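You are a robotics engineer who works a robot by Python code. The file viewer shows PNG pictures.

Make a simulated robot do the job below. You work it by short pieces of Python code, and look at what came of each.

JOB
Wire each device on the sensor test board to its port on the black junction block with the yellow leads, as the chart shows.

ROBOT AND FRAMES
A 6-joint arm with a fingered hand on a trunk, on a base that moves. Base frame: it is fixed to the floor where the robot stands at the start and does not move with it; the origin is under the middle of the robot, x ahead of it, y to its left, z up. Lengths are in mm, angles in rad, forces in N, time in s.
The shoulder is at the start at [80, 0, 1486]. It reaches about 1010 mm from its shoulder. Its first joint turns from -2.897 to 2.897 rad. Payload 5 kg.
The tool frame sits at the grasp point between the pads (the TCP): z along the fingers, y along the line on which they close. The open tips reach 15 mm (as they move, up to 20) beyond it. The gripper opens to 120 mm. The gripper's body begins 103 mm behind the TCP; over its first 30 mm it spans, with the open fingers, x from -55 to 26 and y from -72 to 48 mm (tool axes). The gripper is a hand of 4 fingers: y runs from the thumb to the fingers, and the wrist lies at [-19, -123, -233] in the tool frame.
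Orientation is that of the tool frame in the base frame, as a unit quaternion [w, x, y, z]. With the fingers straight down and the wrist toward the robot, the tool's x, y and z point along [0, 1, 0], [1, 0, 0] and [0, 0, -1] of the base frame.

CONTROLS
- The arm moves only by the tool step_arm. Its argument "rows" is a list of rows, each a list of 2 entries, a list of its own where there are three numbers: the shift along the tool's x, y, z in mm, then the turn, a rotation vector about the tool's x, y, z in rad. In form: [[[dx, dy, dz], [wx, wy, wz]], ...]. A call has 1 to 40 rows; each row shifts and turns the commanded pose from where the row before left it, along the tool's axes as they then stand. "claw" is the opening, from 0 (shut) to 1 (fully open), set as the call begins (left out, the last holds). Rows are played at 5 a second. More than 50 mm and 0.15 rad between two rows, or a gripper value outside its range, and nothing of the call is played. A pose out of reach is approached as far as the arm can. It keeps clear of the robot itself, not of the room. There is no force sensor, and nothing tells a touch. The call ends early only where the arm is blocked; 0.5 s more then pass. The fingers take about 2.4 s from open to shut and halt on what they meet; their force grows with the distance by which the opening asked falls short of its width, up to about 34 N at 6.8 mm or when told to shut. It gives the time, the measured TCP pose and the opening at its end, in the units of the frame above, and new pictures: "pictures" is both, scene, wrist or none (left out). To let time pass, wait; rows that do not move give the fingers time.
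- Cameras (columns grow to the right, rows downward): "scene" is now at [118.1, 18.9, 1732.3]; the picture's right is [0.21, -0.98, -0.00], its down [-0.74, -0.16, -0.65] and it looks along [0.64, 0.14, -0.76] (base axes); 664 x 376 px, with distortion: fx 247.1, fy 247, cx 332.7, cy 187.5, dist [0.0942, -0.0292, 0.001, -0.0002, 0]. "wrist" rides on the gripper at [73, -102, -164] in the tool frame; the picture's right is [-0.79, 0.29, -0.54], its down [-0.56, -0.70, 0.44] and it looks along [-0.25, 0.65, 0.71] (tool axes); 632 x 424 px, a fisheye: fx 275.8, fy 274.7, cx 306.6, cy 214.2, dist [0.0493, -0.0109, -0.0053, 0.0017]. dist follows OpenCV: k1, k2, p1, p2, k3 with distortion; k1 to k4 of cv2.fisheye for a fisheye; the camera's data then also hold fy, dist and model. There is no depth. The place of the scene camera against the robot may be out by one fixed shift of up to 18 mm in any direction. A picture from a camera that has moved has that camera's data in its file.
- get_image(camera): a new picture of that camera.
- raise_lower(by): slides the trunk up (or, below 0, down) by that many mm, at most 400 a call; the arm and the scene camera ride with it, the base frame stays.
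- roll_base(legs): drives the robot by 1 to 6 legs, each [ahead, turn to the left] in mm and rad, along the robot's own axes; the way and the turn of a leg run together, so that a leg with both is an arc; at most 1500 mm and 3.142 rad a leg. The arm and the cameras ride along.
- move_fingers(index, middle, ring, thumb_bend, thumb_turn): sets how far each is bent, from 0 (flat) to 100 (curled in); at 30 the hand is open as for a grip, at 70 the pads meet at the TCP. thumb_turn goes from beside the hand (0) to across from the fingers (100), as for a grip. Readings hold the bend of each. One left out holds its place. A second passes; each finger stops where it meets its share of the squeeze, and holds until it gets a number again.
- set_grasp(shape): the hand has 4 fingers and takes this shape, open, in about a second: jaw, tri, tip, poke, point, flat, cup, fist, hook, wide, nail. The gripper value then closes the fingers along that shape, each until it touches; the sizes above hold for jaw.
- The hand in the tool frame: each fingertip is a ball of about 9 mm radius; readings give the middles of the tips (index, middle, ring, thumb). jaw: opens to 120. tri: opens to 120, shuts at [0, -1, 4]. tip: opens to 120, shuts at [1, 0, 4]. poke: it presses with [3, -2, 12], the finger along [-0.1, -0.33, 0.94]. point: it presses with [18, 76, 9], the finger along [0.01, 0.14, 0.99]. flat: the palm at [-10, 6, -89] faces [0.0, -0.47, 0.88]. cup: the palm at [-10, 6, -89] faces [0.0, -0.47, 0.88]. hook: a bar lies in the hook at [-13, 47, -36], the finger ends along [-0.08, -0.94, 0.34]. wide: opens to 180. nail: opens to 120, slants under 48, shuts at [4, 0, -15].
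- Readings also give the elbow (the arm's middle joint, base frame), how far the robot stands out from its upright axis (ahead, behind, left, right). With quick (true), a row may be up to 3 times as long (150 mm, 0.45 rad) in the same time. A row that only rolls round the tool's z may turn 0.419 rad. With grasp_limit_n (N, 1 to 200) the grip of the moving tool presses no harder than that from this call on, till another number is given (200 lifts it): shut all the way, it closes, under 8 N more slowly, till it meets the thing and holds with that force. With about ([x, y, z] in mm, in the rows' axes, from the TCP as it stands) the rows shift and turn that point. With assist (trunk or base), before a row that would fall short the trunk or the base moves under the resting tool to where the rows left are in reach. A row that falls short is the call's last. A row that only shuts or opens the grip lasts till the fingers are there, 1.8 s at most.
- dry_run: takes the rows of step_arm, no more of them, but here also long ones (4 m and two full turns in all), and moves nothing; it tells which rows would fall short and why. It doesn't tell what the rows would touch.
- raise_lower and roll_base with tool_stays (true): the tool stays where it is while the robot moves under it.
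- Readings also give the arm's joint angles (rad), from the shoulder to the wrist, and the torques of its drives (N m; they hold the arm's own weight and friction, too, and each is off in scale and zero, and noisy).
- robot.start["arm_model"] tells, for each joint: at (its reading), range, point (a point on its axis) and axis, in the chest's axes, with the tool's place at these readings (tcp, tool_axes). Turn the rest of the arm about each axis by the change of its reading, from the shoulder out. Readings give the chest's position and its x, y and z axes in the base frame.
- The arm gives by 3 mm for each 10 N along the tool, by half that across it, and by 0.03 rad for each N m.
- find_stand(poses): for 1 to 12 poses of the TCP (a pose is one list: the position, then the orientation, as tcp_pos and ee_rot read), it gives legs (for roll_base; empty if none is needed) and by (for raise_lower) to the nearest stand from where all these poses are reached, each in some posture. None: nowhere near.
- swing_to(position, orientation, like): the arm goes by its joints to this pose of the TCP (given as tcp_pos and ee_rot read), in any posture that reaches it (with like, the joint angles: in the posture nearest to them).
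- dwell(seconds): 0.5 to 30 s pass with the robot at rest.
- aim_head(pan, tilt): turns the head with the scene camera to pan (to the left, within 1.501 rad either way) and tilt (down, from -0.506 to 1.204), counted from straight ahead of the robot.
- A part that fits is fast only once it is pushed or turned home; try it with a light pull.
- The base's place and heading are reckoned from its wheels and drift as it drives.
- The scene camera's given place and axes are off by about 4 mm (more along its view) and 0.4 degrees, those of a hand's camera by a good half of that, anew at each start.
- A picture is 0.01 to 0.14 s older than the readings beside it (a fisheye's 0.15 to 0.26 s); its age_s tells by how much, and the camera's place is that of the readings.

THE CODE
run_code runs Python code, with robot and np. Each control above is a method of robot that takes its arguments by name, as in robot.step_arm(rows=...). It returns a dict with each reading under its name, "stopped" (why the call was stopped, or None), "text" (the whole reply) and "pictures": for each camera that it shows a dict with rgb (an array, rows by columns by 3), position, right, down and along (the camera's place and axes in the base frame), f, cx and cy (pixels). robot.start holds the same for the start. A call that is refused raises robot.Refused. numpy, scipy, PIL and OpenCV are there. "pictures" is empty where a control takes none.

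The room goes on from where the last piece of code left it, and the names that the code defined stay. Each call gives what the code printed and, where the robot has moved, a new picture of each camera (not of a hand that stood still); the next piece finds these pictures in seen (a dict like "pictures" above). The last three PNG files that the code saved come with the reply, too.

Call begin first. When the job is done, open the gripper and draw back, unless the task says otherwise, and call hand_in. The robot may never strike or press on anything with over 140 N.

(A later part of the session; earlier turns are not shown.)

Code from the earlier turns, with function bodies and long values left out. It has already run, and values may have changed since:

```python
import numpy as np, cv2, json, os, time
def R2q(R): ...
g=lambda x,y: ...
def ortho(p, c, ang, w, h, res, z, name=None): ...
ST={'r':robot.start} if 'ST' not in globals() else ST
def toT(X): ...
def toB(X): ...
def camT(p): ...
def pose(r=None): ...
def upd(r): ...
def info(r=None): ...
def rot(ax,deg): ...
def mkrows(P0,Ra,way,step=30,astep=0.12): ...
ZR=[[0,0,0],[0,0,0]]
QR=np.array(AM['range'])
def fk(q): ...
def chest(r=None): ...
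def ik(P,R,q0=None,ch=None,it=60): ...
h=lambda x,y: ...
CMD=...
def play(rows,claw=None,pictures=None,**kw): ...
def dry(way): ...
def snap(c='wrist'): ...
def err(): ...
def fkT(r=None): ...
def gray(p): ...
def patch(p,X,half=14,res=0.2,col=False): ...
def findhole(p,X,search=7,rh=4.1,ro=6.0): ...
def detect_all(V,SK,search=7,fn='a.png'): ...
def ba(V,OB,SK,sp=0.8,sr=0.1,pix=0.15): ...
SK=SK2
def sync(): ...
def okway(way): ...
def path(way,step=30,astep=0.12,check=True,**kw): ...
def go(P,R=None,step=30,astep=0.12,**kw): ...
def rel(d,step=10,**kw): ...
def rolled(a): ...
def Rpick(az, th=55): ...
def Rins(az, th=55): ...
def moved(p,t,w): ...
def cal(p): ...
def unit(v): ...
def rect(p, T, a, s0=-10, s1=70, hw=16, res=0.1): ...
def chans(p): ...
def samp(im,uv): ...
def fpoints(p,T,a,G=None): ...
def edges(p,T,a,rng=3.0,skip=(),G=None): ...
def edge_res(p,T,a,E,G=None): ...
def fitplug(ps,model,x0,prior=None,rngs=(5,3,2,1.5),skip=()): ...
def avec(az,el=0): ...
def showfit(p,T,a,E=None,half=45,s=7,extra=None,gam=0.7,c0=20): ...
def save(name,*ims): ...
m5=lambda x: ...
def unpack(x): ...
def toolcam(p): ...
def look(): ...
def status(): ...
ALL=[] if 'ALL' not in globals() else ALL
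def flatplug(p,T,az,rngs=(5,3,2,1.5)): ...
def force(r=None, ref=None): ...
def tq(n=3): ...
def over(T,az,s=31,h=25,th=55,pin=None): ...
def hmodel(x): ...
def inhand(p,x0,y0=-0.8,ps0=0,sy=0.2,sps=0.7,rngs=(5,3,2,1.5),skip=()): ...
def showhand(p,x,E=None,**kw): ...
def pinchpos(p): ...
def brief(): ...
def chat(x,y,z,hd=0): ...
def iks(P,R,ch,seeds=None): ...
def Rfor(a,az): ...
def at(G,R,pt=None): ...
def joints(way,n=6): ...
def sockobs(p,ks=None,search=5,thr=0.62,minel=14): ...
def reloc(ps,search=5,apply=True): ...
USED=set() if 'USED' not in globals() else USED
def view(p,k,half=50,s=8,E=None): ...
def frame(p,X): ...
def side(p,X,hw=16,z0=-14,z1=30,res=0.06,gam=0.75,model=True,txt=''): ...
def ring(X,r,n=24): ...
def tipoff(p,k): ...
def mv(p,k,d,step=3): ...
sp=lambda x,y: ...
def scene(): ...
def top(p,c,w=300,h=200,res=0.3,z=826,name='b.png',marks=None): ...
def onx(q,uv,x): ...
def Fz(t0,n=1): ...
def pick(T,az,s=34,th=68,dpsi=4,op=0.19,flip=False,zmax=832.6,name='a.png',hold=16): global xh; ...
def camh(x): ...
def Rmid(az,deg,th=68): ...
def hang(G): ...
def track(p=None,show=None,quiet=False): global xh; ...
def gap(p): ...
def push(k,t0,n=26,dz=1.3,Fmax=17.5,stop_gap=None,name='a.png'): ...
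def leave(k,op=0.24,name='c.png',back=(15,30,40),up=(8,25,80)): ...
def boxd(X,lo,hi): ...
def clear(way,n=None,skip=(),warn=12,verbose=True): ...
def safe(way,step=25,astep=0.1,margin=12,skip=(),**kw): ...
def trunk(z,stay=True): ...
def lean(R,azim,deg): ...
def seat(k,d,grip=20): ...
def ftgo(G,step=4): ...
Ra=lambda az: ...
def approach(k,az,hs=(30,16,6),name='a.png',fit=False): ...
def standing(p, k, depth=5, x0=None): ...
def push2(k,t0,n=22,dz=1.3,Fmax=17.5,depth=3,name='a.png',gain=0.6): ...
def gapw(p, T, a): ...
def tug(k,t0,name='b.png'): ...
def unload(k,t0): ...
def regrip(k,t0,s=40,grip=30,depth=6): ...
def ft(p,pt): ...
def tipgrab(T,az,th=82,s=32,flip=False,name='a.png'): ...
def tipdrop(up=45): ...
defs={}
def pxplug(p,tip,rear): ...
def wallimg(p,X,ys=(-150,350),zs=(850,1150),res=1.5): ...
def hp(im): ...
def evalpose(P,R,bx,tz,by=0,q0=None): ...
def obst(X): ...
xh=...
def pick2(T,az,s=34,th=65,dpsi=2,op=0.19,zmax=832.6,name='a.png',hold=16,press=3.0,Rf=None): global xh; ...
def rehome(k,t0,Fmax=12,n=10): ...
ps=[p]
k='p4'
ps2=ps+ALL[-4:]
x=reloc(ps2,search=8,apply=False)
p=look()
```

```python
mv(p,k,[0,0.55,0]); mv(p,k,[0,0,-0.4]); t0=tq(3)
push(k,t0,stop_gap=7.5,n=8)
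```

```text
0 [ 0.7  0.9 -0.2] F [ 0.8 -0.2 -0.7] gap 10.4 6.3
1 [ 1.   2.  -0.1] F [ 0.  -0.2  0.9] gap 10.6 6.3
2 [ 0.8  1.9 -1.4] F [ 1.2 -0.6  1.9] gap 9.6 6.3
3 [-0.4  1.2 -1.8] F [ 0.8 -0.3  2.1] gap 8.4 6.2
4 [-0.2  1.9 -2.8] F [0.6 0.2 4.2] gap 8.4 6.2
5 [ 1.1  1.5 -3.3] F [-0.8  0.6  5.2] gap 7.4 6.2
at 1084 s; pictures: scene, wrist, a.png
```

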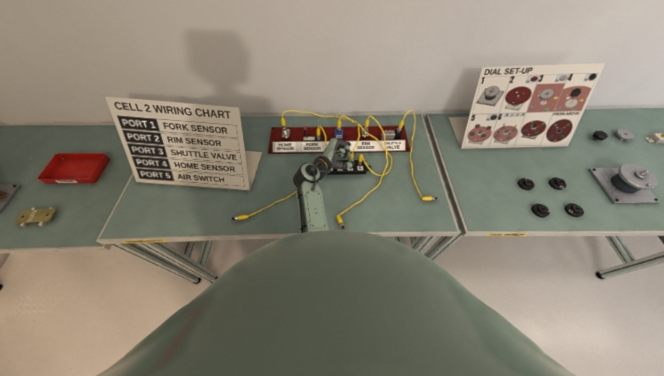

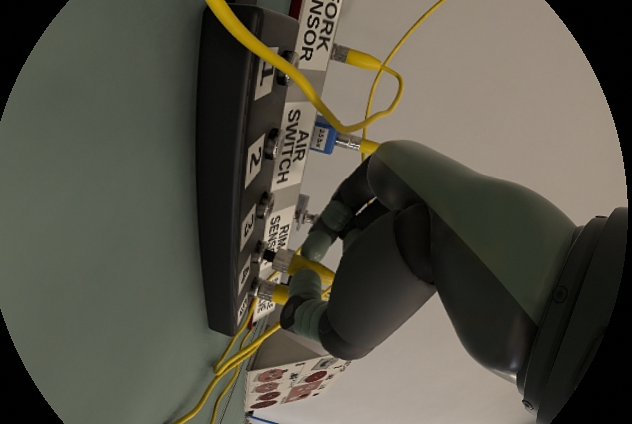

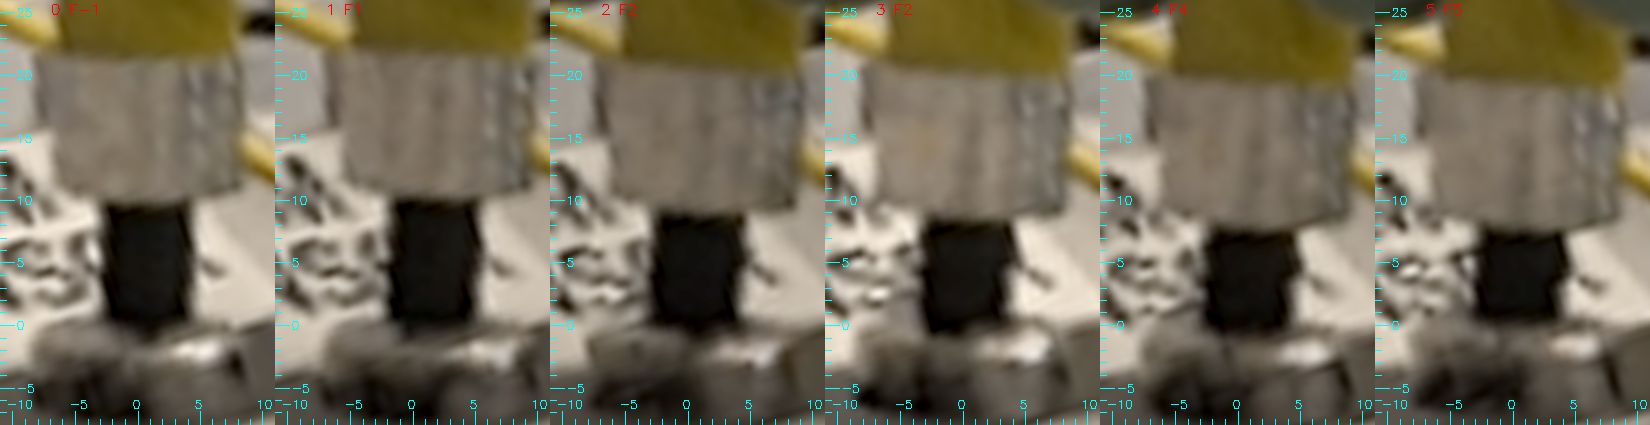

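```python
play([ZR]*2,claw=0.0,grasp_limit_n=20); mv(ALL[-1],k,[0,-0.8,0])
done=push2(k,t0,n=5,Fmax=11,depth=3.2,gain=0.5); print(done,brief())
```

```text
0 F [0.4 0.4 5.9] depth 2.7 gap 7.2 tilt -2.5  grip at 33.9 range -1.4 (46, 0.2) 5.5
1 F [-1.1  1.6  8. ] depth 3.7 gap 6.3 tilt -2.2  grip at 34.0 range -0.6 (49, 0.28) 5.5
2 F [1.2 1.3 8.6] depth 5.9 gap 5.9 tilt -1.0  grip at 33.6 range -1.1 (48, 0.27) 5.6
3 F [-0.4  2.2 11.4] depth 6.5 gap 4.8 tilt -0.6  grip at 33.5 range -0.6 (52, 0.21) 6.5
False open 6.5 idx [5.7, 9.3, -15.0] thumb [1.8, -16.6, -17.1]
at 1087 s; pictures: scene, wrist, a.png
```

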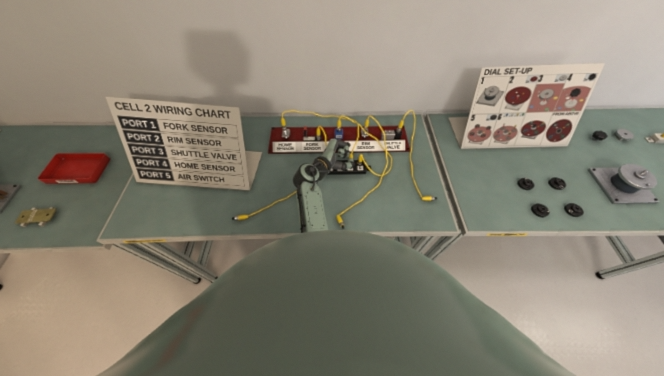

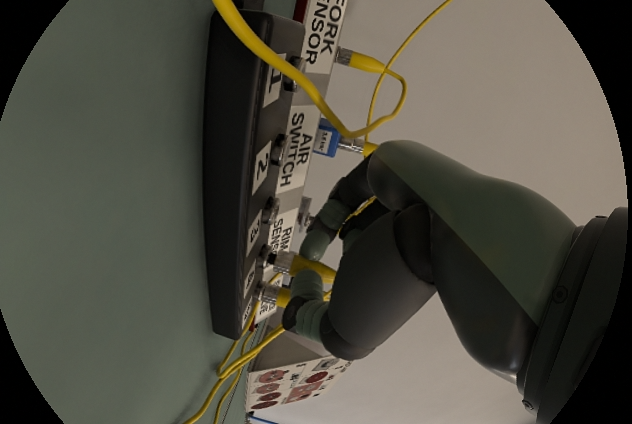

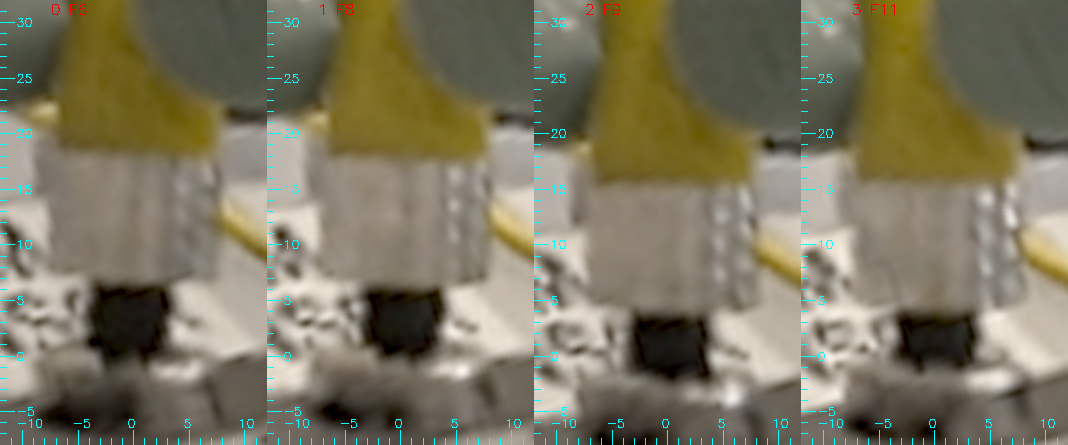

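```python
exec(defs['play'][1].replace('>12:','>GUARD:')); GUARD=16
t0=regrip(k,t0,depth=6)
done=push2(k,t0,Fmax=20,depth=5.5,gain=0.4,n=16); print(done,brief(),pose()[0]-CMD[0])
```

```text
unloaded [ 0.272 -1.848  0.611]
[ 1.17   3.822  2.065 -1.138  0.005] (56, 0.22) [  2.541  -1.381 -12.697]
[ 0.817  4.717  0.449 -0.93   0.003] (60, 0.21) [  3.95   -2.13  -17.376]
open 8.4 idx [4.4, 12.3, -15.3] thumb [3.0, -15.8, -16.2] [0.88  0.105 0.757] [-0.079  5.286 -0.134 -1.256  0.016]
0 F [ 1.1 -0.1  2.3] depth 5.3 gap 4.6 tilt -1.4  grip at 40.3 range 0.5 (52, 0.2) 8.4
1 F [ 1.5 -1.1  6. ] depth 5.6 gap 4.2 tilt -1.4  grip at 39.8 range -0.4 (49, 0.16) 8.4
2 F [ 1.1 -1.3  7.9] depth 5.1 gap 4.8 tilt -1.4  grip at 39.7 range 0.0 (50, 0.15) 8.4
3 F [ 1.9 -2.1  9.8] depth 4.8 gap 4.4 tilt -0.9  grip at 39.2 range 0.1 (48, 0.14) 8.4
4 F [ 1.1 -1.8 11.8] depth 5.5 gap 4.5 tilt -0.6  grip at 38.6 range 0.7 (48, 0.16) 8.4
5 F [ 2.  -1.6  9.6] depth 7.4 gap 4.3 tilt 0.0  grip at 38.5 range -1.2 (49, 0.14) 7.2
6 F [ 1.9 -2.3  9.5] depth 6.2 gap 1.0 tilt -5.6  grip at 36.3 range 0.2 (43, 0.29) 7.1
7 F [ 1.6 -0.8 10.9] depth 10.3 gap 0.0 tilt -1.8  grip at 39.3 range -0.1 (45, 0.13) 7.2
8 F [-0.9  0.5 13.8] depth 7.3 gap 0.0 tilt -4.3  grip at 34.7 range -0.0 (48, 0.27) 7.1
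True open 7.1 idx [4.4, 12.3, -15.3] thumb [2.4, -15.4, -17.6] [-0.153  2.56   4.86 ]
at 1101 s; pictures: scene, wrist, a.png
```

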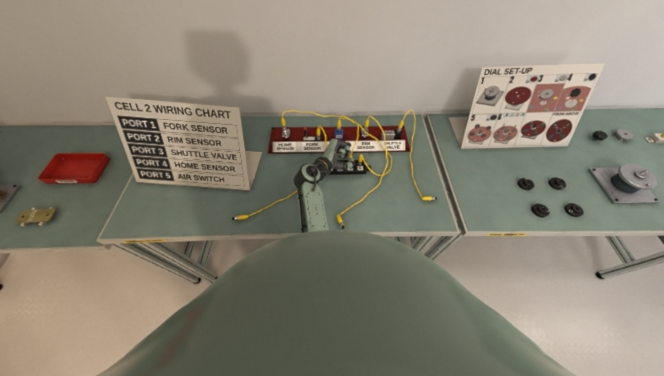

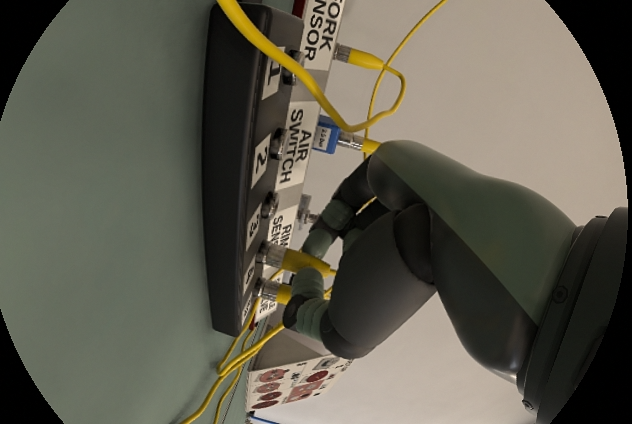

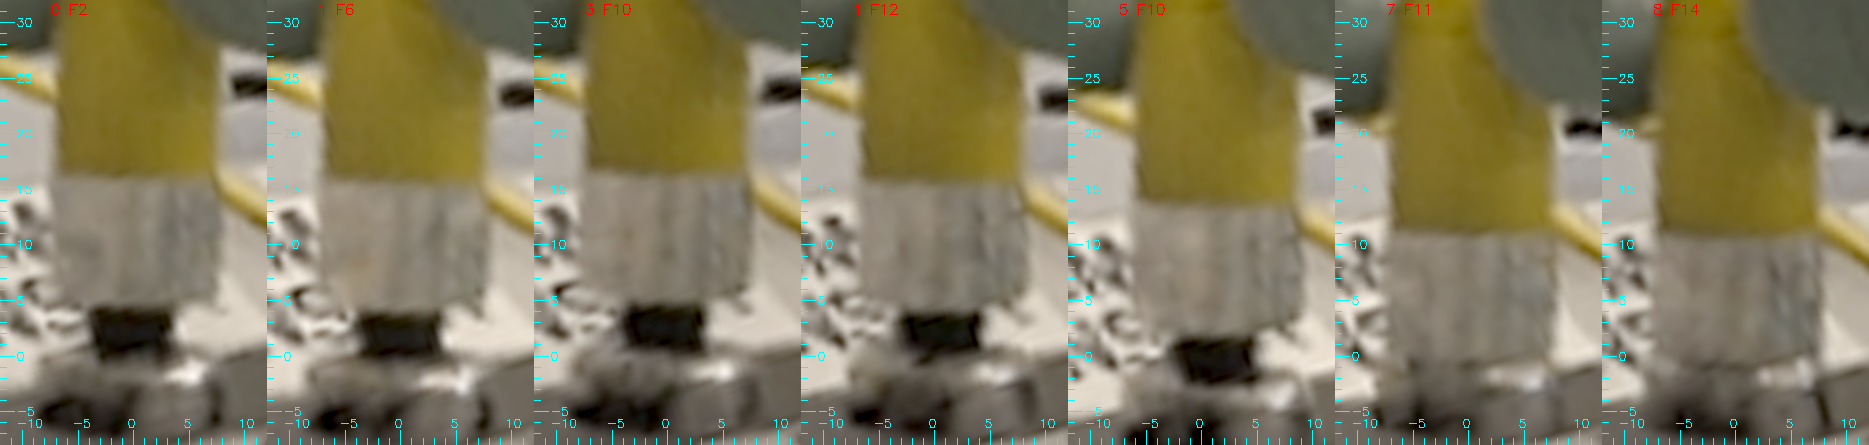

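```python
mv(ALL[-1],k,[0,0,-1.5]); print(force(ref=t0))
ok=tug(k,t0); print(ok)
im=rehome(k,t0,Fmax=14); save('a.png',im)
USED.add(k); play([ZR]*3,claw=0.24); u=CMD[1][:,2].copy(); u[2]=0; u=unit(u); ims=[]
for d,st in ((-15*u+[0,0,4],5),(-20*u+[-8,0,10],8)):
    rel(d,step=st); ims.append(side(look(),SK[k],hw=25,z0=-15,z1=50,res=0.11,model=None))
save('c.png',*ims)
```

```text
[-0.131 -0.209 13.591]
tug F 7.6 gap 0.0 depth 7.8
tug F 2.3 gap 0.0 depth 7.4
tug F 0.0 gap 0.0 depth 9.8
tug F -2.3 gap 0.0 depth 9.3
tug F -6.1 gap 0.0 depth 7.0
True
pressed [-0.504  0.55  16.13 ] 6.838042351729882
rest [1.217 0.082 5.818] [-0.7  3.5  2. ]
at 1114 s; pictures: scene, wrist, b.png, a.png, c.png
```

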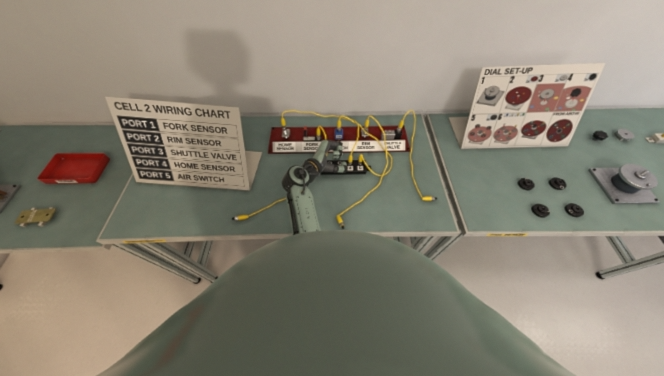

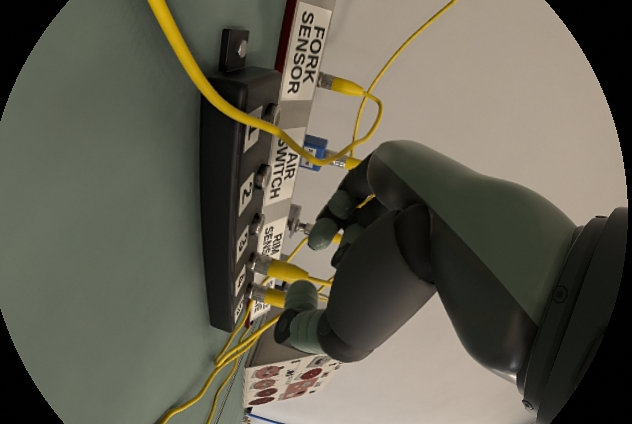

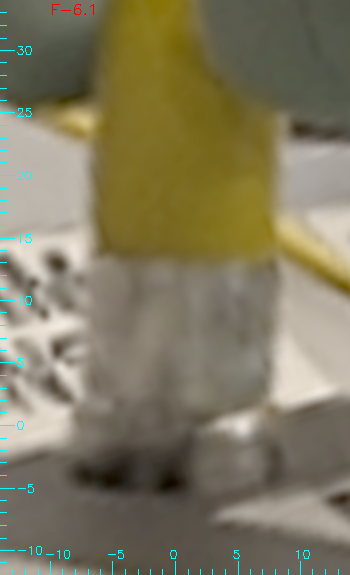

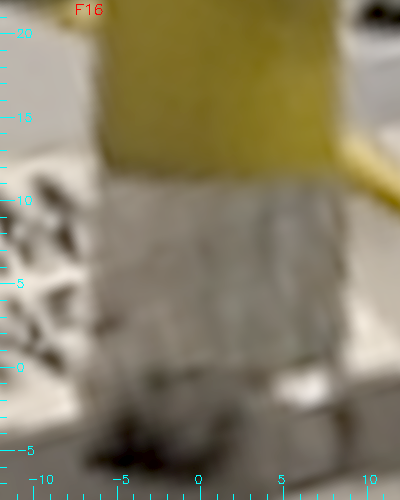

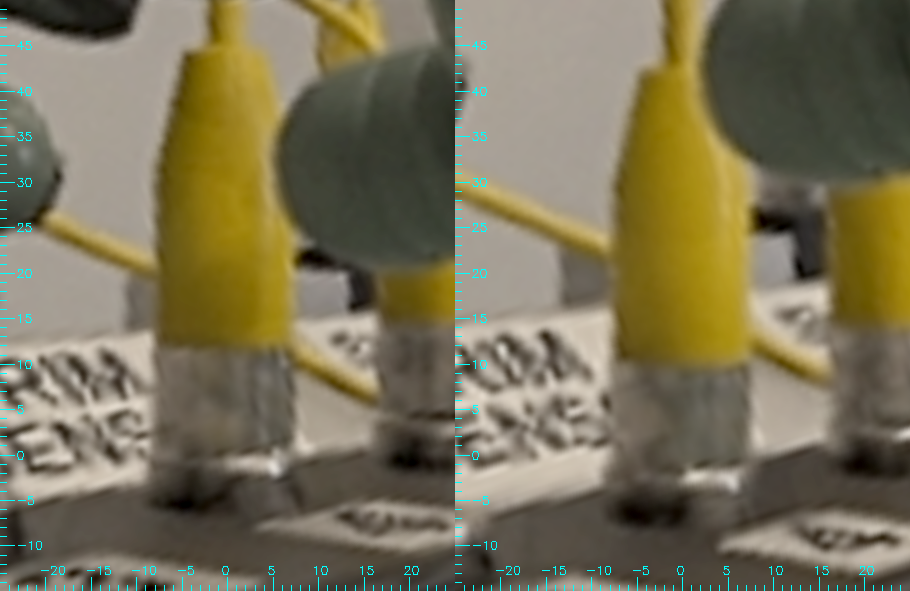

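```python
safe([(CMD[0]+[-25,8,20],None),(CMD[0]+[-70,15,70],None)],step=12,margin=5)
safe([at((640,120,1040),Rmid(105,70,65))],step=25,margin=8); trunk(1486)
s=scene(); top(s,(700,-20),w=960,h=640,res=0.9,z=826)
```

```text
q [-0.28  0.15  0.    1.61 -1.05 -1.01 -0.14] e 0.0 elbow z 994
  q [-0.33  0.07  0.    1.86 -1.   -1.14 -0.27] e 0.0 elbow z 988
  clearance {'p4': (48.1, 'ipip', 0), 'block': (52.3, 'ipip', 0), 'p2': (53.3, 'ipip', 0), 'p3': (55.2, 'ipip', 0), 'table': (57.9, 'cam', 0)}
  q [-0.49  0.35  0.    1.91 -0.76 -1.58 -0.33] e 0.0 elbow z 1022
  clearance {}
trunk 1485.0
at 1120 s; pictures: scene, wrist, b.png
```

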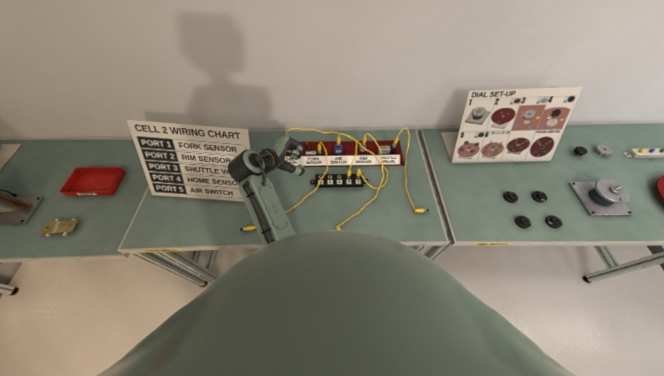

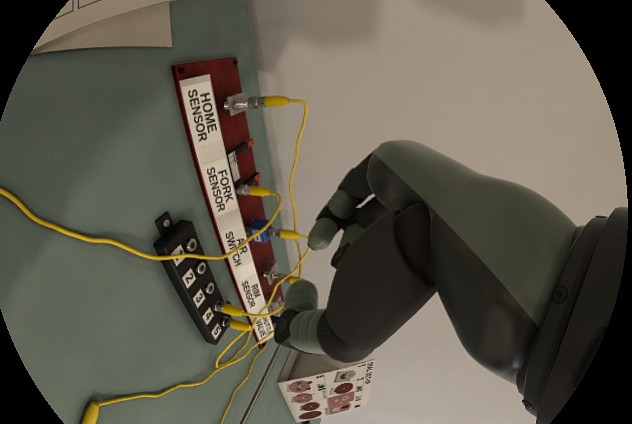

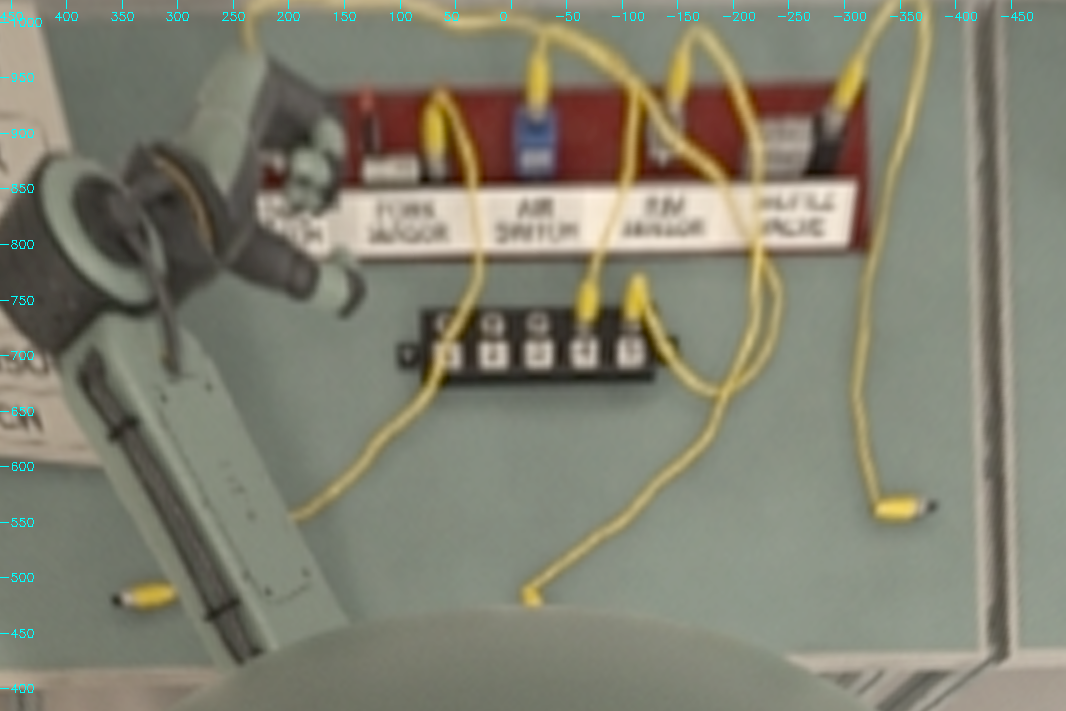

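```python
print(QR.round(2))
def azrange(G,th,tz=None,bx=0,pt=None,q0=(0.5,0.2,0,1.5,0,-1,0)):
    c,C=chest(); ch=(np.array([bx,0,tz or c[2]]),C); ok=[]
    for sg in (1,-1):
        q=np.array(q0,float); 
        for az in np.arange(60,60+sg*200,sg*5):
            q,e,pts=ik(*at(G,Rpick(az,th),pt),q,ch=ch,it=80)
            if e>0.004: break
            ok.append(az)
    return (int(min(ok)),int(max(ok))) if ok else None
for G in ((562,-350,832),(540,-250,832),(560,-100,832),(470,-20,832),(560,30,832)):
    for tz in (1486,1400,1320):
        print(G,tz,[azrange(G,th,tz) for th in (65,80,90,105)])
```

```text
[[-2.86  2.86]
 [-1.15  2.16]
 [ 0.    0.  ]
 [ 0.03  2.57]
 [-2.86  2.86]
 [-2.01  2.01]
 [-3.    3.  ]]
(562, -350, 832) 1486 [(-65, 90), (-60, 115), (-45, 135), (-20, 160)]
(562, -350, 832) 1400 [(-85, 110), (-85, 140), (-75, 160), (-45, 185)]
(562, -350, 832) 1320 [(-80, 125), (-60, 160), (-50, 185), (-35, 210)]
(540, -250, 832) 1486 [(-80, 120), (-85, 155), (-80, 180), (-50, 205)]
(540, -250, 832) 1400 [(-80, 150), (-60, 235), (-50, 210), (-35, 200)]
(540, -250, 832) 1320 [(-55, 140), (-35, 150), (-25, 155), (-10, 170)]
(560, -100, 832) 1486 [(-65, 150), (-80, 195), (-85, 235), (-65, 235)]
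(560, -100, 832) 1400 [(-50, 195), (-35, 190), (-25, 195), (-10, 205)]
(560, -100, 832) 1320 [(-35, 145), (-15, 155), (-5, 165), (15, 185)]
(470, -20, 832) 1486 [(-55, 220), (-45, 215), (-30, 220), (-10, 230)]
(470, -20, 832) 1400 [(-30, 155), (-15, 170), (-5, 185), (15, 200)]
(470, -20, 832) 1320 [(-15, 135), (0, 150), (15, 160), (30, 180)]
(560, 30, 832) 1486 [(-50, 170), (-65, 220), (-70, 255), (-85, 250)]
(560, 30, 832) 1400 [(-35, 240), (-20, 200), (-10, 205), (10, 220)]
(560, 30, 832) 1320 [(-20, 160), (0, 170), (15, 180), (30, 195)]
at 1120 s; pictures: none, as the robot has not moved
```

```python
c,C=chest()
for tz in (1420,1390,1360,1330):
    q=np.array([0.5,0.2,0,1.5,0,-1,0.]); ch=(np.array([c[0],c[1],tz]),C)
    for az in np.arange(60,-101,-5):
        q,e,pts=ik(*at((562,-351,829),Rpick(az,66)),q,ch=ch,it=80)
        if az in (0,-45,-75,-85,-90,-95): print(tz,az,q.round(2),round(e,3),pts[3].round(0),pts[5].round(0))
```

```text
1420 0 [ 0.55  0.14  0.    1.53 -0.41 -1.03  1.26] 0.0 [ 162.  -50. 1023.] [ 453. -230. 1018.]
1420 -45 [ 0.37  0.38  0.    1.2  -0.75 -1.52  2.15] 0.0 [ 253.  -66. 1056.] [ 570. -188. 1018.]
1420 -75 [ 0.36  0.68  0.    0.68 -0.67 -1.71  2.69] 0.0 [ 347. -100. 1128.] [ 650. -214. 1018.]
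1420 -85 [ 0.37  0.92  0.    0.19 -0.59 -1.6   2.96] 0.007 [ 400. -125. 1199.] [ 671. -231. 1019.]
1420 -90 [ 0.38  0.96  0.    0.12 -0.54 -1.61  3.  ] 0.066 [ 374. -118. 1162.] [ 666. -235. 1029.]
1420 -95 [ 0.39  0.97  0.    0.12 -0.5  -1.65  3.  ] 0.11 [ 371. -120. 1161.] [ 665. -242. 1035.]
1390 0 [ 0.55  0.15  0.    1.61 -0.39 -1.11  1.22] 0.0 [162. -51. 993.] [ 453. -230. 1018.]
1390 -45 [ 0.37  0.37  0.    1.29 -0.75 -1.59  2.09] 0.0 [ 251.  -66. 1025.] [ 570. -188. 1018.]
1390 -75 [ 0.36  0.64  0.    0.84 -0.68 -1.81  2.61] 0.0 [ 337.  -96. 1088.] [ 650. -214. 1018.]
1390 -85 [ 0.37  0.78  0.    0.58 -0.61 -1.81  2.82] 0.0 [ 371. -113. 1127.] [ 673. -231. 1018.]
1390 -90 [ 0.38  0.89  0.    0.35 -0.56 -1.75  2.95] 0.0 [ 396. -127. 1165.] [ 683. -242. 1018.]
1390 -95 [ 0.39  0.91  0.    0.33 -0.52 -1.78  3.  ] 0.094 [ 424. -142. 1222.] [ 686. -250. 1030.]
1360 0 [ 0.55  0.15  0.    1.69 -0.38 -1.19  1.18] 0.0 [165. -53. 964.] [ 453. -230. 1018.]
1360 -45 [ 0.37  0.37  0.    1.38 -0.75 -1.65  2.03] 0.0 [251. -66. 995.] [ 570. -188. 1018.]
1360 -75 [ 0.36  0.63  0.    0.96 -0.7  -1.88  2.54] 0.0 [ 332.  -94. 1053.] [ 650. -214. 1018.]
1360 -85 [ 0.37  0.73  0.    0.75 -0.63 -1.91  2.74] 0.0 [ 360. -109. 1084.] [ 673. -231. 1018.]
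1360 -90 [ 0.38  0.8   0.    0.63 -0.59 -1.91  2.84] 0.0 [ 376. -118. 1105.] [ 683. -242. 1018.]
1360 -95 [ 0.39  0.89  0.    0.45 -0.54 -1.87  2.96] 0.001 [ 394. -130. 1134.] [ 692. -252. 1018.]
1330 0 [ 0.55  0.17  0.    1.76 -0.37 -1.27  1.15] 0.0 [170. -56. 935.] [ 453. -230. 1018.]
1330 -45 [ 0.37  0.38  0.    1.45 -0.76 -1.71  1.97] 0.0 [254. -67. 967.] [ 570. -188. 1018.]
1330 -75 [ 0.36  0.62  0.    1.05 -0.72 -1.95  2.48] 0.0 [ 330.  -94. 1021.] [ 650. -214. 1018.]
1330 -85 [ 0.37  0.72  0.    0.88 -0.66 -2.    2.67] 0.0 [ 356. -108. 1049.] [ 673. -231. 1018.]
1330 -90 [ 0.38  0.77  0.    0.77 -0.62 -2.    2.77] 0.0 [ 368. -116. 1065.] [ 683. -242. 1018.]
1330 -95 [ 0.39  0.83  0.    0.65 -0.57 -2.    2.88] 0.0 [ 382. -125. 1085.] [ 692. -253. 1018.]
at 1120 s; pictures: none, as the robot has not moved
```

```python
safe([at((580,-60,1000),Rpick(80,65)),at((560,-300,950),Rpick(10,65))],step=30,astep=0.13,margin=8)
trunk(1372)
safe([at((560,-335,900),Rpick(-45,66)),at((562,-340,872),Rpick(-75,66))],step=20,astep=0.12,margin=8)
p=look(); T,a,az,E,q=flatplug(p,(564,-385),-89,rngs=(8,6,4,2,1.5)); print(T,az,q); save('a.png',showfit(p,T,a,E,half=60,s=5))
```

```text
q [ 0.39  0.07  0.    1.93  0.49 -1.4  -0.  ] e 0.0 elbow z 1081
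  q [ 0.52  0.06  0.    1.78 -0.27 -1.13  1.05] e 0.0 elbow z 1081
  clearance {}
trunk 1374.4
  q [ 0.34  0.37  0.    1.54 -0.77 -1.79  1.93] e 0.0 elbow z 1009
  q [ 0.34  0.61  0.    1.08 -0.72 -1.97  2.49] e 0.0 elbow z 1061
  clearance {'table': (42.3, 'rpip', 1)}
[ 567.14  -380.587  829.6  ] -89.06734063557008 (55, 0.18)
at 1130 s; pictures: scene, wrist, a.png
```

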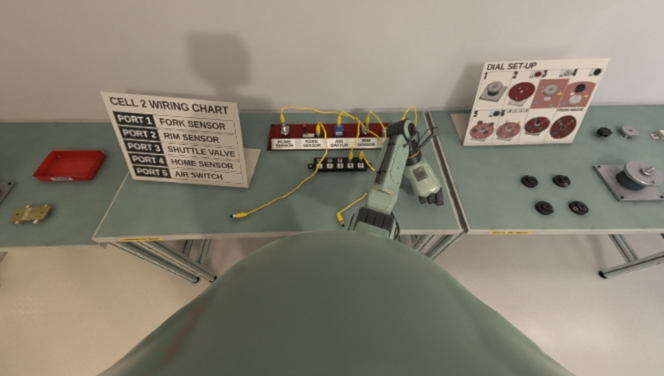

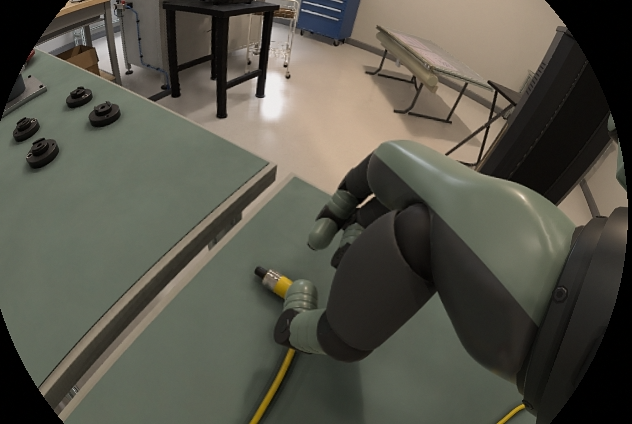

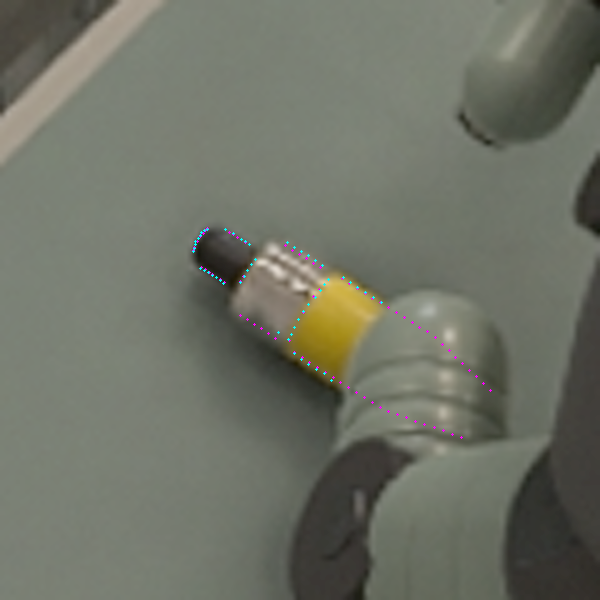

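```python
pick2(T,az,s=34,th=65,dpsi=2.5)
```

```text
plug [ 568.148 -379.836  829.6  ] -88.86637350212582 (57, 0.11) [  1.844   0.366 -17.368]
touch 5 [ 0.027 -0.038  2.94 ] contact z 830.7 [ 566.761 -347.422  830.879] open 23.8 idx [3.9, 20.7, -14.8] thumb [2.5, -20.9, -17.3]
shut [ 0.649 -0.206  2.438] open 9.7 idx [4.9, 11.8, -15.1] thumb [2.6, -16.9, -16.3]
lift open 9.1 idx [5.2, 12.9, -13.8] thumb [2.6, -16.9, -16.3]
hand [32.703  0.247 -3.831 62.971 -2.819] (59, 0.17) tip [ 572.386 -379.183  837.697] axis [ 0.109 -0.994 -0.034] camh 35 open 9.1 idx [5.0, 11.8, -15.0] thumb [2.6, -16.9, -16.3]
at 1143 s; pictures: scene, wrist, a.png
```

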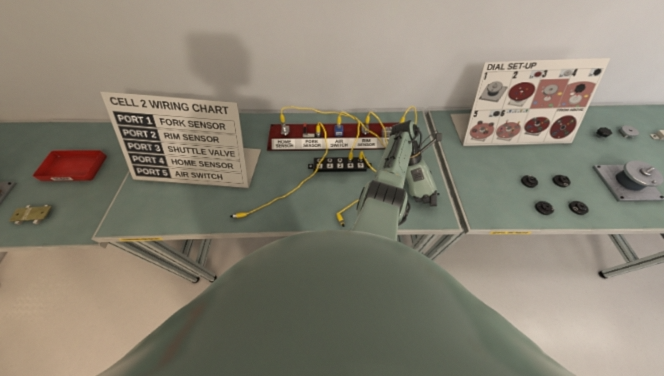

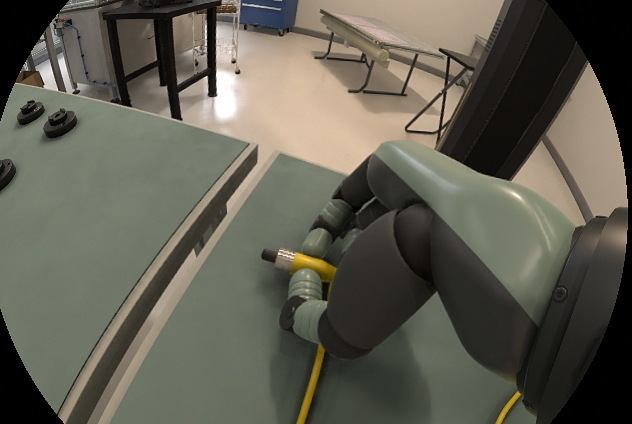

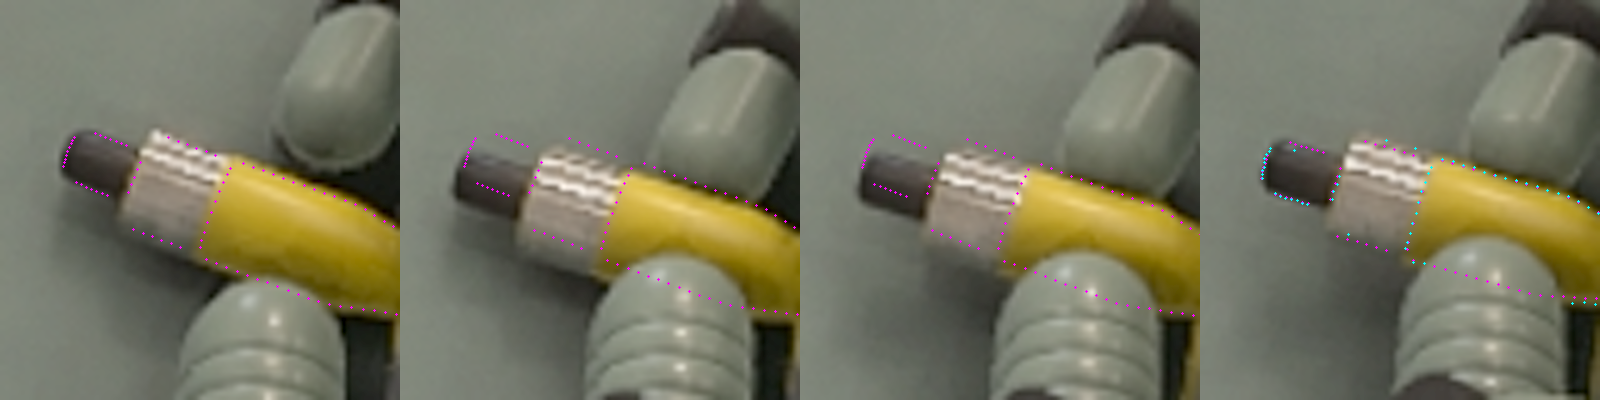

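```python
Th,ah=hmodel(xh); th_=xh[3]
trunk(1480,stay=False); print(brief())
w=[at((570,-360,970),Rpick(-40,th_),Th),at((590,-290,1000),Rpick(25,th_),Th)]
safe(w,step=25,astep=0.13,margin=3); p,E=track(); i1=p['rgb']
w=[at((590,-190,1010),Rmid(85,25,th_),Th),at((630,-90,1000),Rfor(ah,103),Th)]
safe(w,step=25,astep=0.13,margin=3); p,E=track(show='a.png'); ps=[p]; save('c.png',i1)
s=scene(); save('b.png',cv2.resize(s['rgb'][60:260,200:470],None,fx=4,fy=4,interpolation=cv2.INTER_CUBIC))
```

```text
trunk 1478.5
open 9.0 idx [5.0, 11.8, -15.0] thumb [2.6, -16.9, -16.3]
  q [ 0.37  0.26  0.    1.59 -0.76 -1.63  1.93] e 0.0 elbow z 1095
  q [ 0.66  0.11  0.    1.89  0.05 -1.22  0.64] e 0.0 elbow z 1077
  clearance {}
hand [33.445  2.13  -3.762 63.577 -1.348] (74, 0.14) tip [ 592.204 -290.407 1000.967] axis [0.896 0.444 0.016] camh 37 open 8.3 idx [4.6, 11.2, -14.8] thumb [4.5, -16.1, -17.2]
  q [ 0.56  0.27  0.    1.85  0.3  -1.54 -0.38] e 0.0 elbow z 1096
  q [-0.15  0.05  0.    1.85 -0.9  -1.02 -0.33] e 0.0 elbow z 1073
  clearance {}
hand [33.766  2.909 -3.681 65.293 -3.348] (67, 0.17) tip [629.554 -91.278 999.329] axis [-0.016  0.041 -0.999] camh 29 open 7.8 idx [6.9, 11.3, -14.6] thumb [4.5, -16.1, -17.2]
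at 1153 s; pictures: scene, wrist, a.png, c.png, b.png
```

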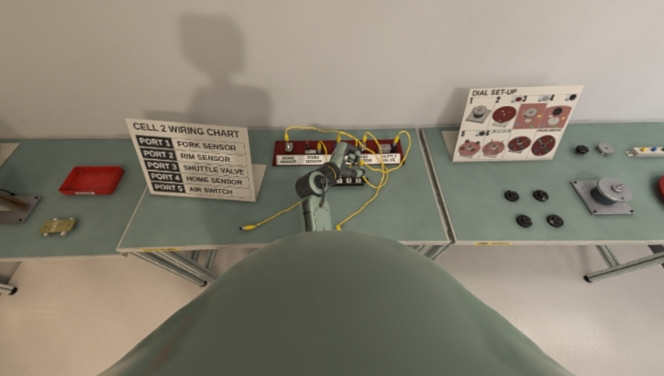

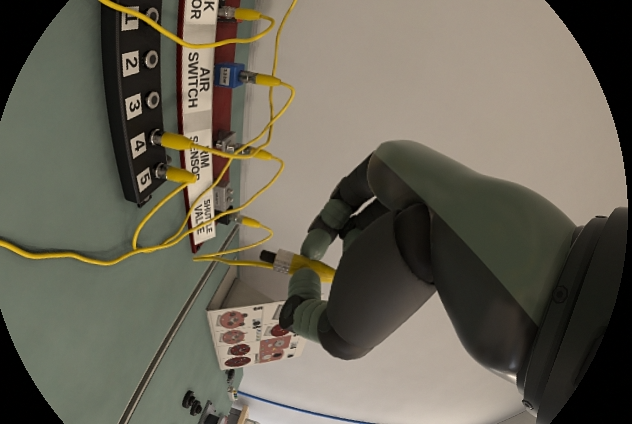

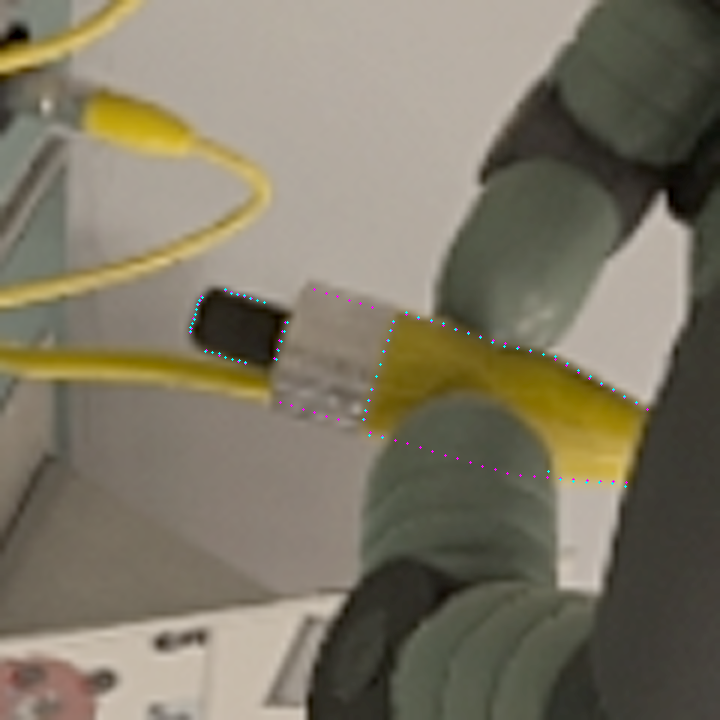

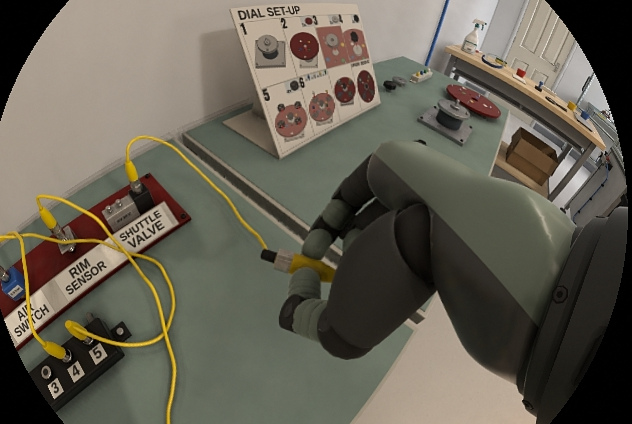

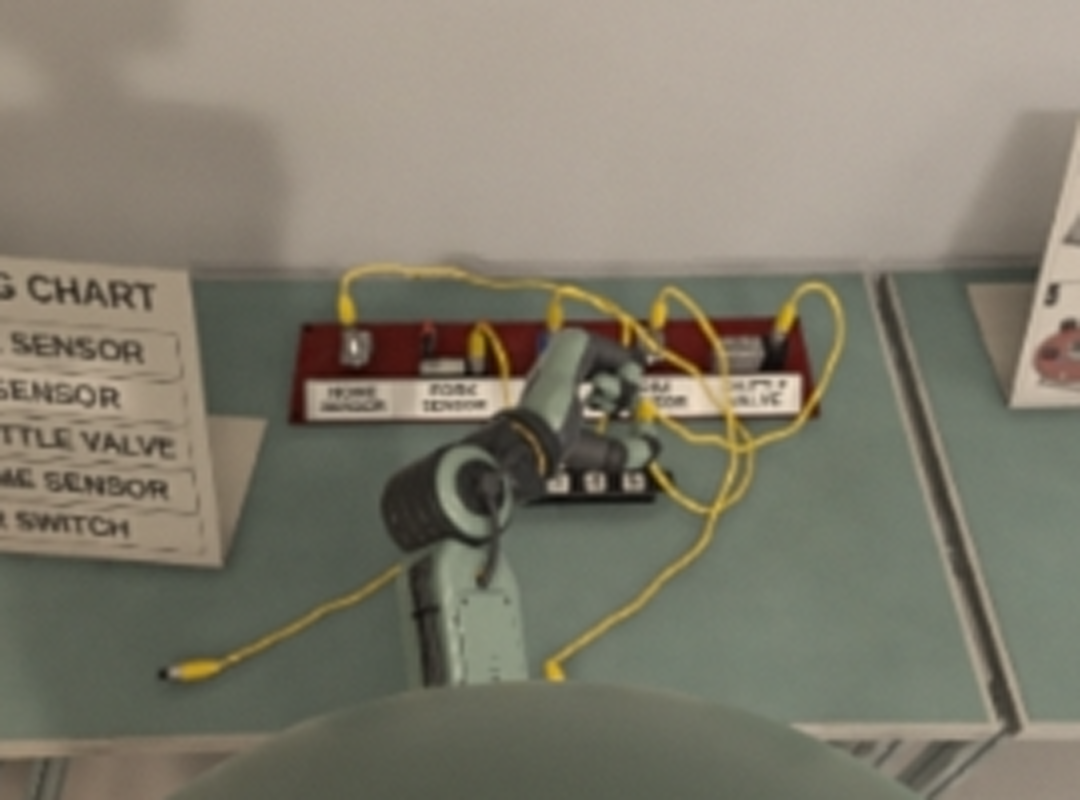

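```python
k='p3'; Th,ah=hmodel(xh)
safe([at((635,-20,995),Rfor(ah,105),Th)],step=20,margin=5); ps.append(look())
trunk(1400,stay=False); ps.append(look()); p,E=track(ps[-1]); Th,ah=hmodel(xh); xg=xh.copy()
safe([at(SK[k]+[0,3,55],Rfor(ah,105),Th)],step=12,margin=3); p,E=track(show='a.png'); ps.append(p)
for q_ in ps: print({k_:v[2].round(1) for k_,v in sockobs(q_,['p1','p2','p3']).items()})
s=scene(); save('b.png',cv2.resize(s['rgb'][40:240,200:470],None,fx=4,fy=4,interpolation=cv2.INTER_CUBIC))
clear([at(SK[k]+[0,0,-10],Rfor(ah,105),Th)],skip=(k,))
```

```text
q [-0.33  0.07  0.    1.78 -1.04 -1.09 -0.2 ] e 0.0 elbow z 1075
  clearance {}
trunk 1401.1
hand [33.723  3.091 -3.655 64.326 -2.828] (65, 0.19) tip [634.682 -19.946 920.735] axis [ 0.014 -0.011 -1.   ] camh 32 open 7.8 idx [6.9, 11.3, -14.6] thumb [4.5, -16.1, -17.2]
  q [-0.27  0.26  0.    1.51 -1.03 -1.01 -0.16] e 0.0 elbow z 1017
  clearance {'p4': (58.9, 'thumbIP', 0)}
hand [34.495  3.014 -3.758 65.327  0.014] (67, 0.2) tip [715.064 -19.901 904.161] axis [ 0.046  0.023 -0.999] camh 35 open 7.3 idx [6.9, 11.3, -14.6] thumb [4.6, -16.4, -15.9]
{'p1': array([-0.4, -0.4,  0. ]), 'p2': array([-0.6, -0.6,  0. ]), 'p3': array([-0.4, -0.6,  0. ])}
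{'p1': array([0.6, 3.8, 0. ]), 'p2': array([0.4, 4. , 0. ]), 'p3': array([0.8, 3.8, 0. ])}
{}
{'p1': array([ 0.4, -0.2,  0. ]), 'p2': array([0.2, 0. , 0. ]), 'p3': array([ 0.4, -0.2,  0. ])}
  q [-0.26  0.26  0.    1.32 -1.15 -0.91  0.05] e 0.0 elbow z 1018
  clearance {'block': (19.7, 'thumbIP', 0), 'table': (29.4, 'cam', 0), 'p1': (35.4, 'palm', 0), 'p2': (37.5, 'knuckI', 0), 'p4': (39.3, 'thumbIP', 0), 'strip': (45.3, 'ipip', 0), 'board': (50.8, 'ipip', 0)}
at 1157 s; pictures: scene, wrist, a.png, b.png
```

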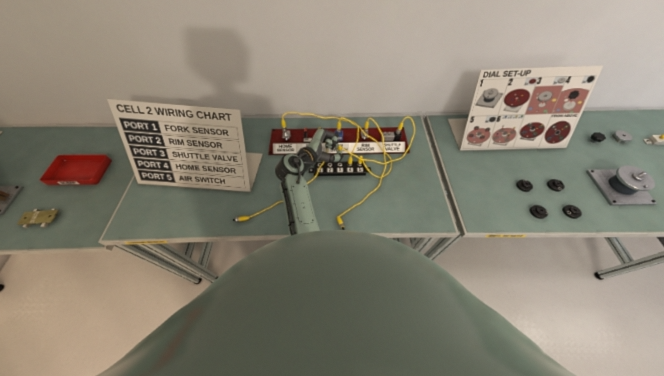

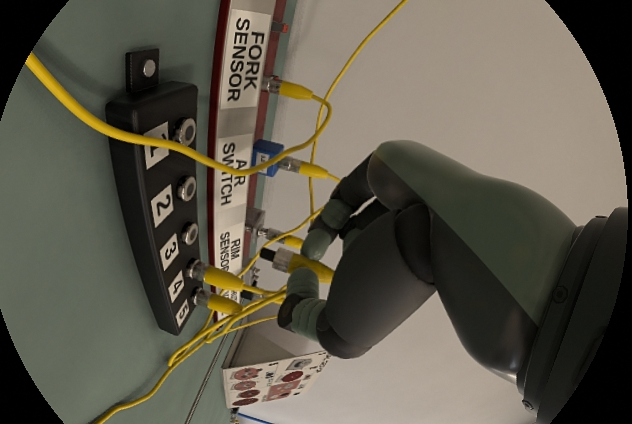

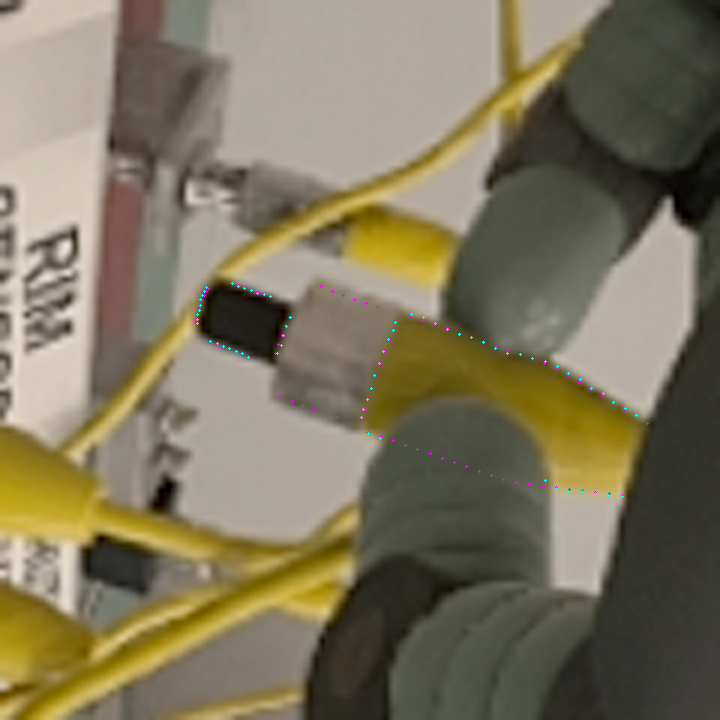

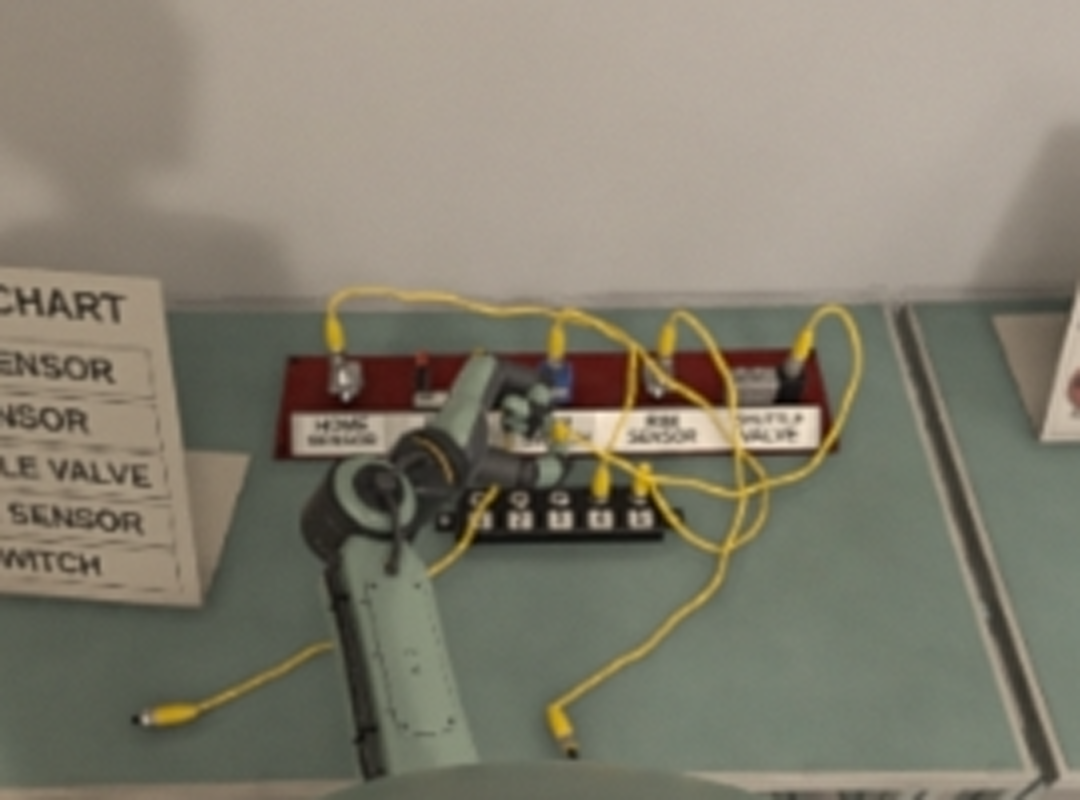

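```python
def track2(p,ps0,sps=1.0,show=None):
    global xh
    ft_=ST['r']['fingertips']; y0=(ft_[0][1]+ft_[3][1])/2-1.1
    xh,E,q=inhand(p,xh,y0=y0,sy=1.0,ps0=ps0,sps=sps); T,a=hmodel(xh)
    print('hand',xh,q,'tip',p['P']+p['R']@T,'axis',p['R']@a,'camh %.0f'%camh(xh))
    if show: save(show,showhand(p,xh,E,half=60,s=6))
track2(p,-2.8,0.7)
p=approach(k,105)
```

```text
hand [34.504  3.072 -3.712 65.497 -0.11 ] (67, 0.19) tip [715.026 -19.865 904.142] axis [ 0.043  0.025 -0.999] camh 34
   off [ 0.268 -0.623 30.99 ] [-0.2   -0.563] mean [ 0.134 -0.311 30.495] open 7.2 idx [4.6, 11.7, -14.4] thumb [4.1, -16.1, -16.4]
   off [ 0.32  -0.658 16.191] [-0.2   -0.575] mean [ 0.107 -0.219 16.064] open 7.2 idx [4.6, 11.7, -14.4] thumb [4.1, -16.1, -16.4]
   off [ 0.144 -0.537  5.831] [-0.237 -0.544] mean [ 0.036 -0.134  5.958] open 7.2 idx [4.6, 11.7, -14.4] thumb [4.1, -16.1, -16.4]
at 1163 s; pictures: scene, wrist, a.png
```

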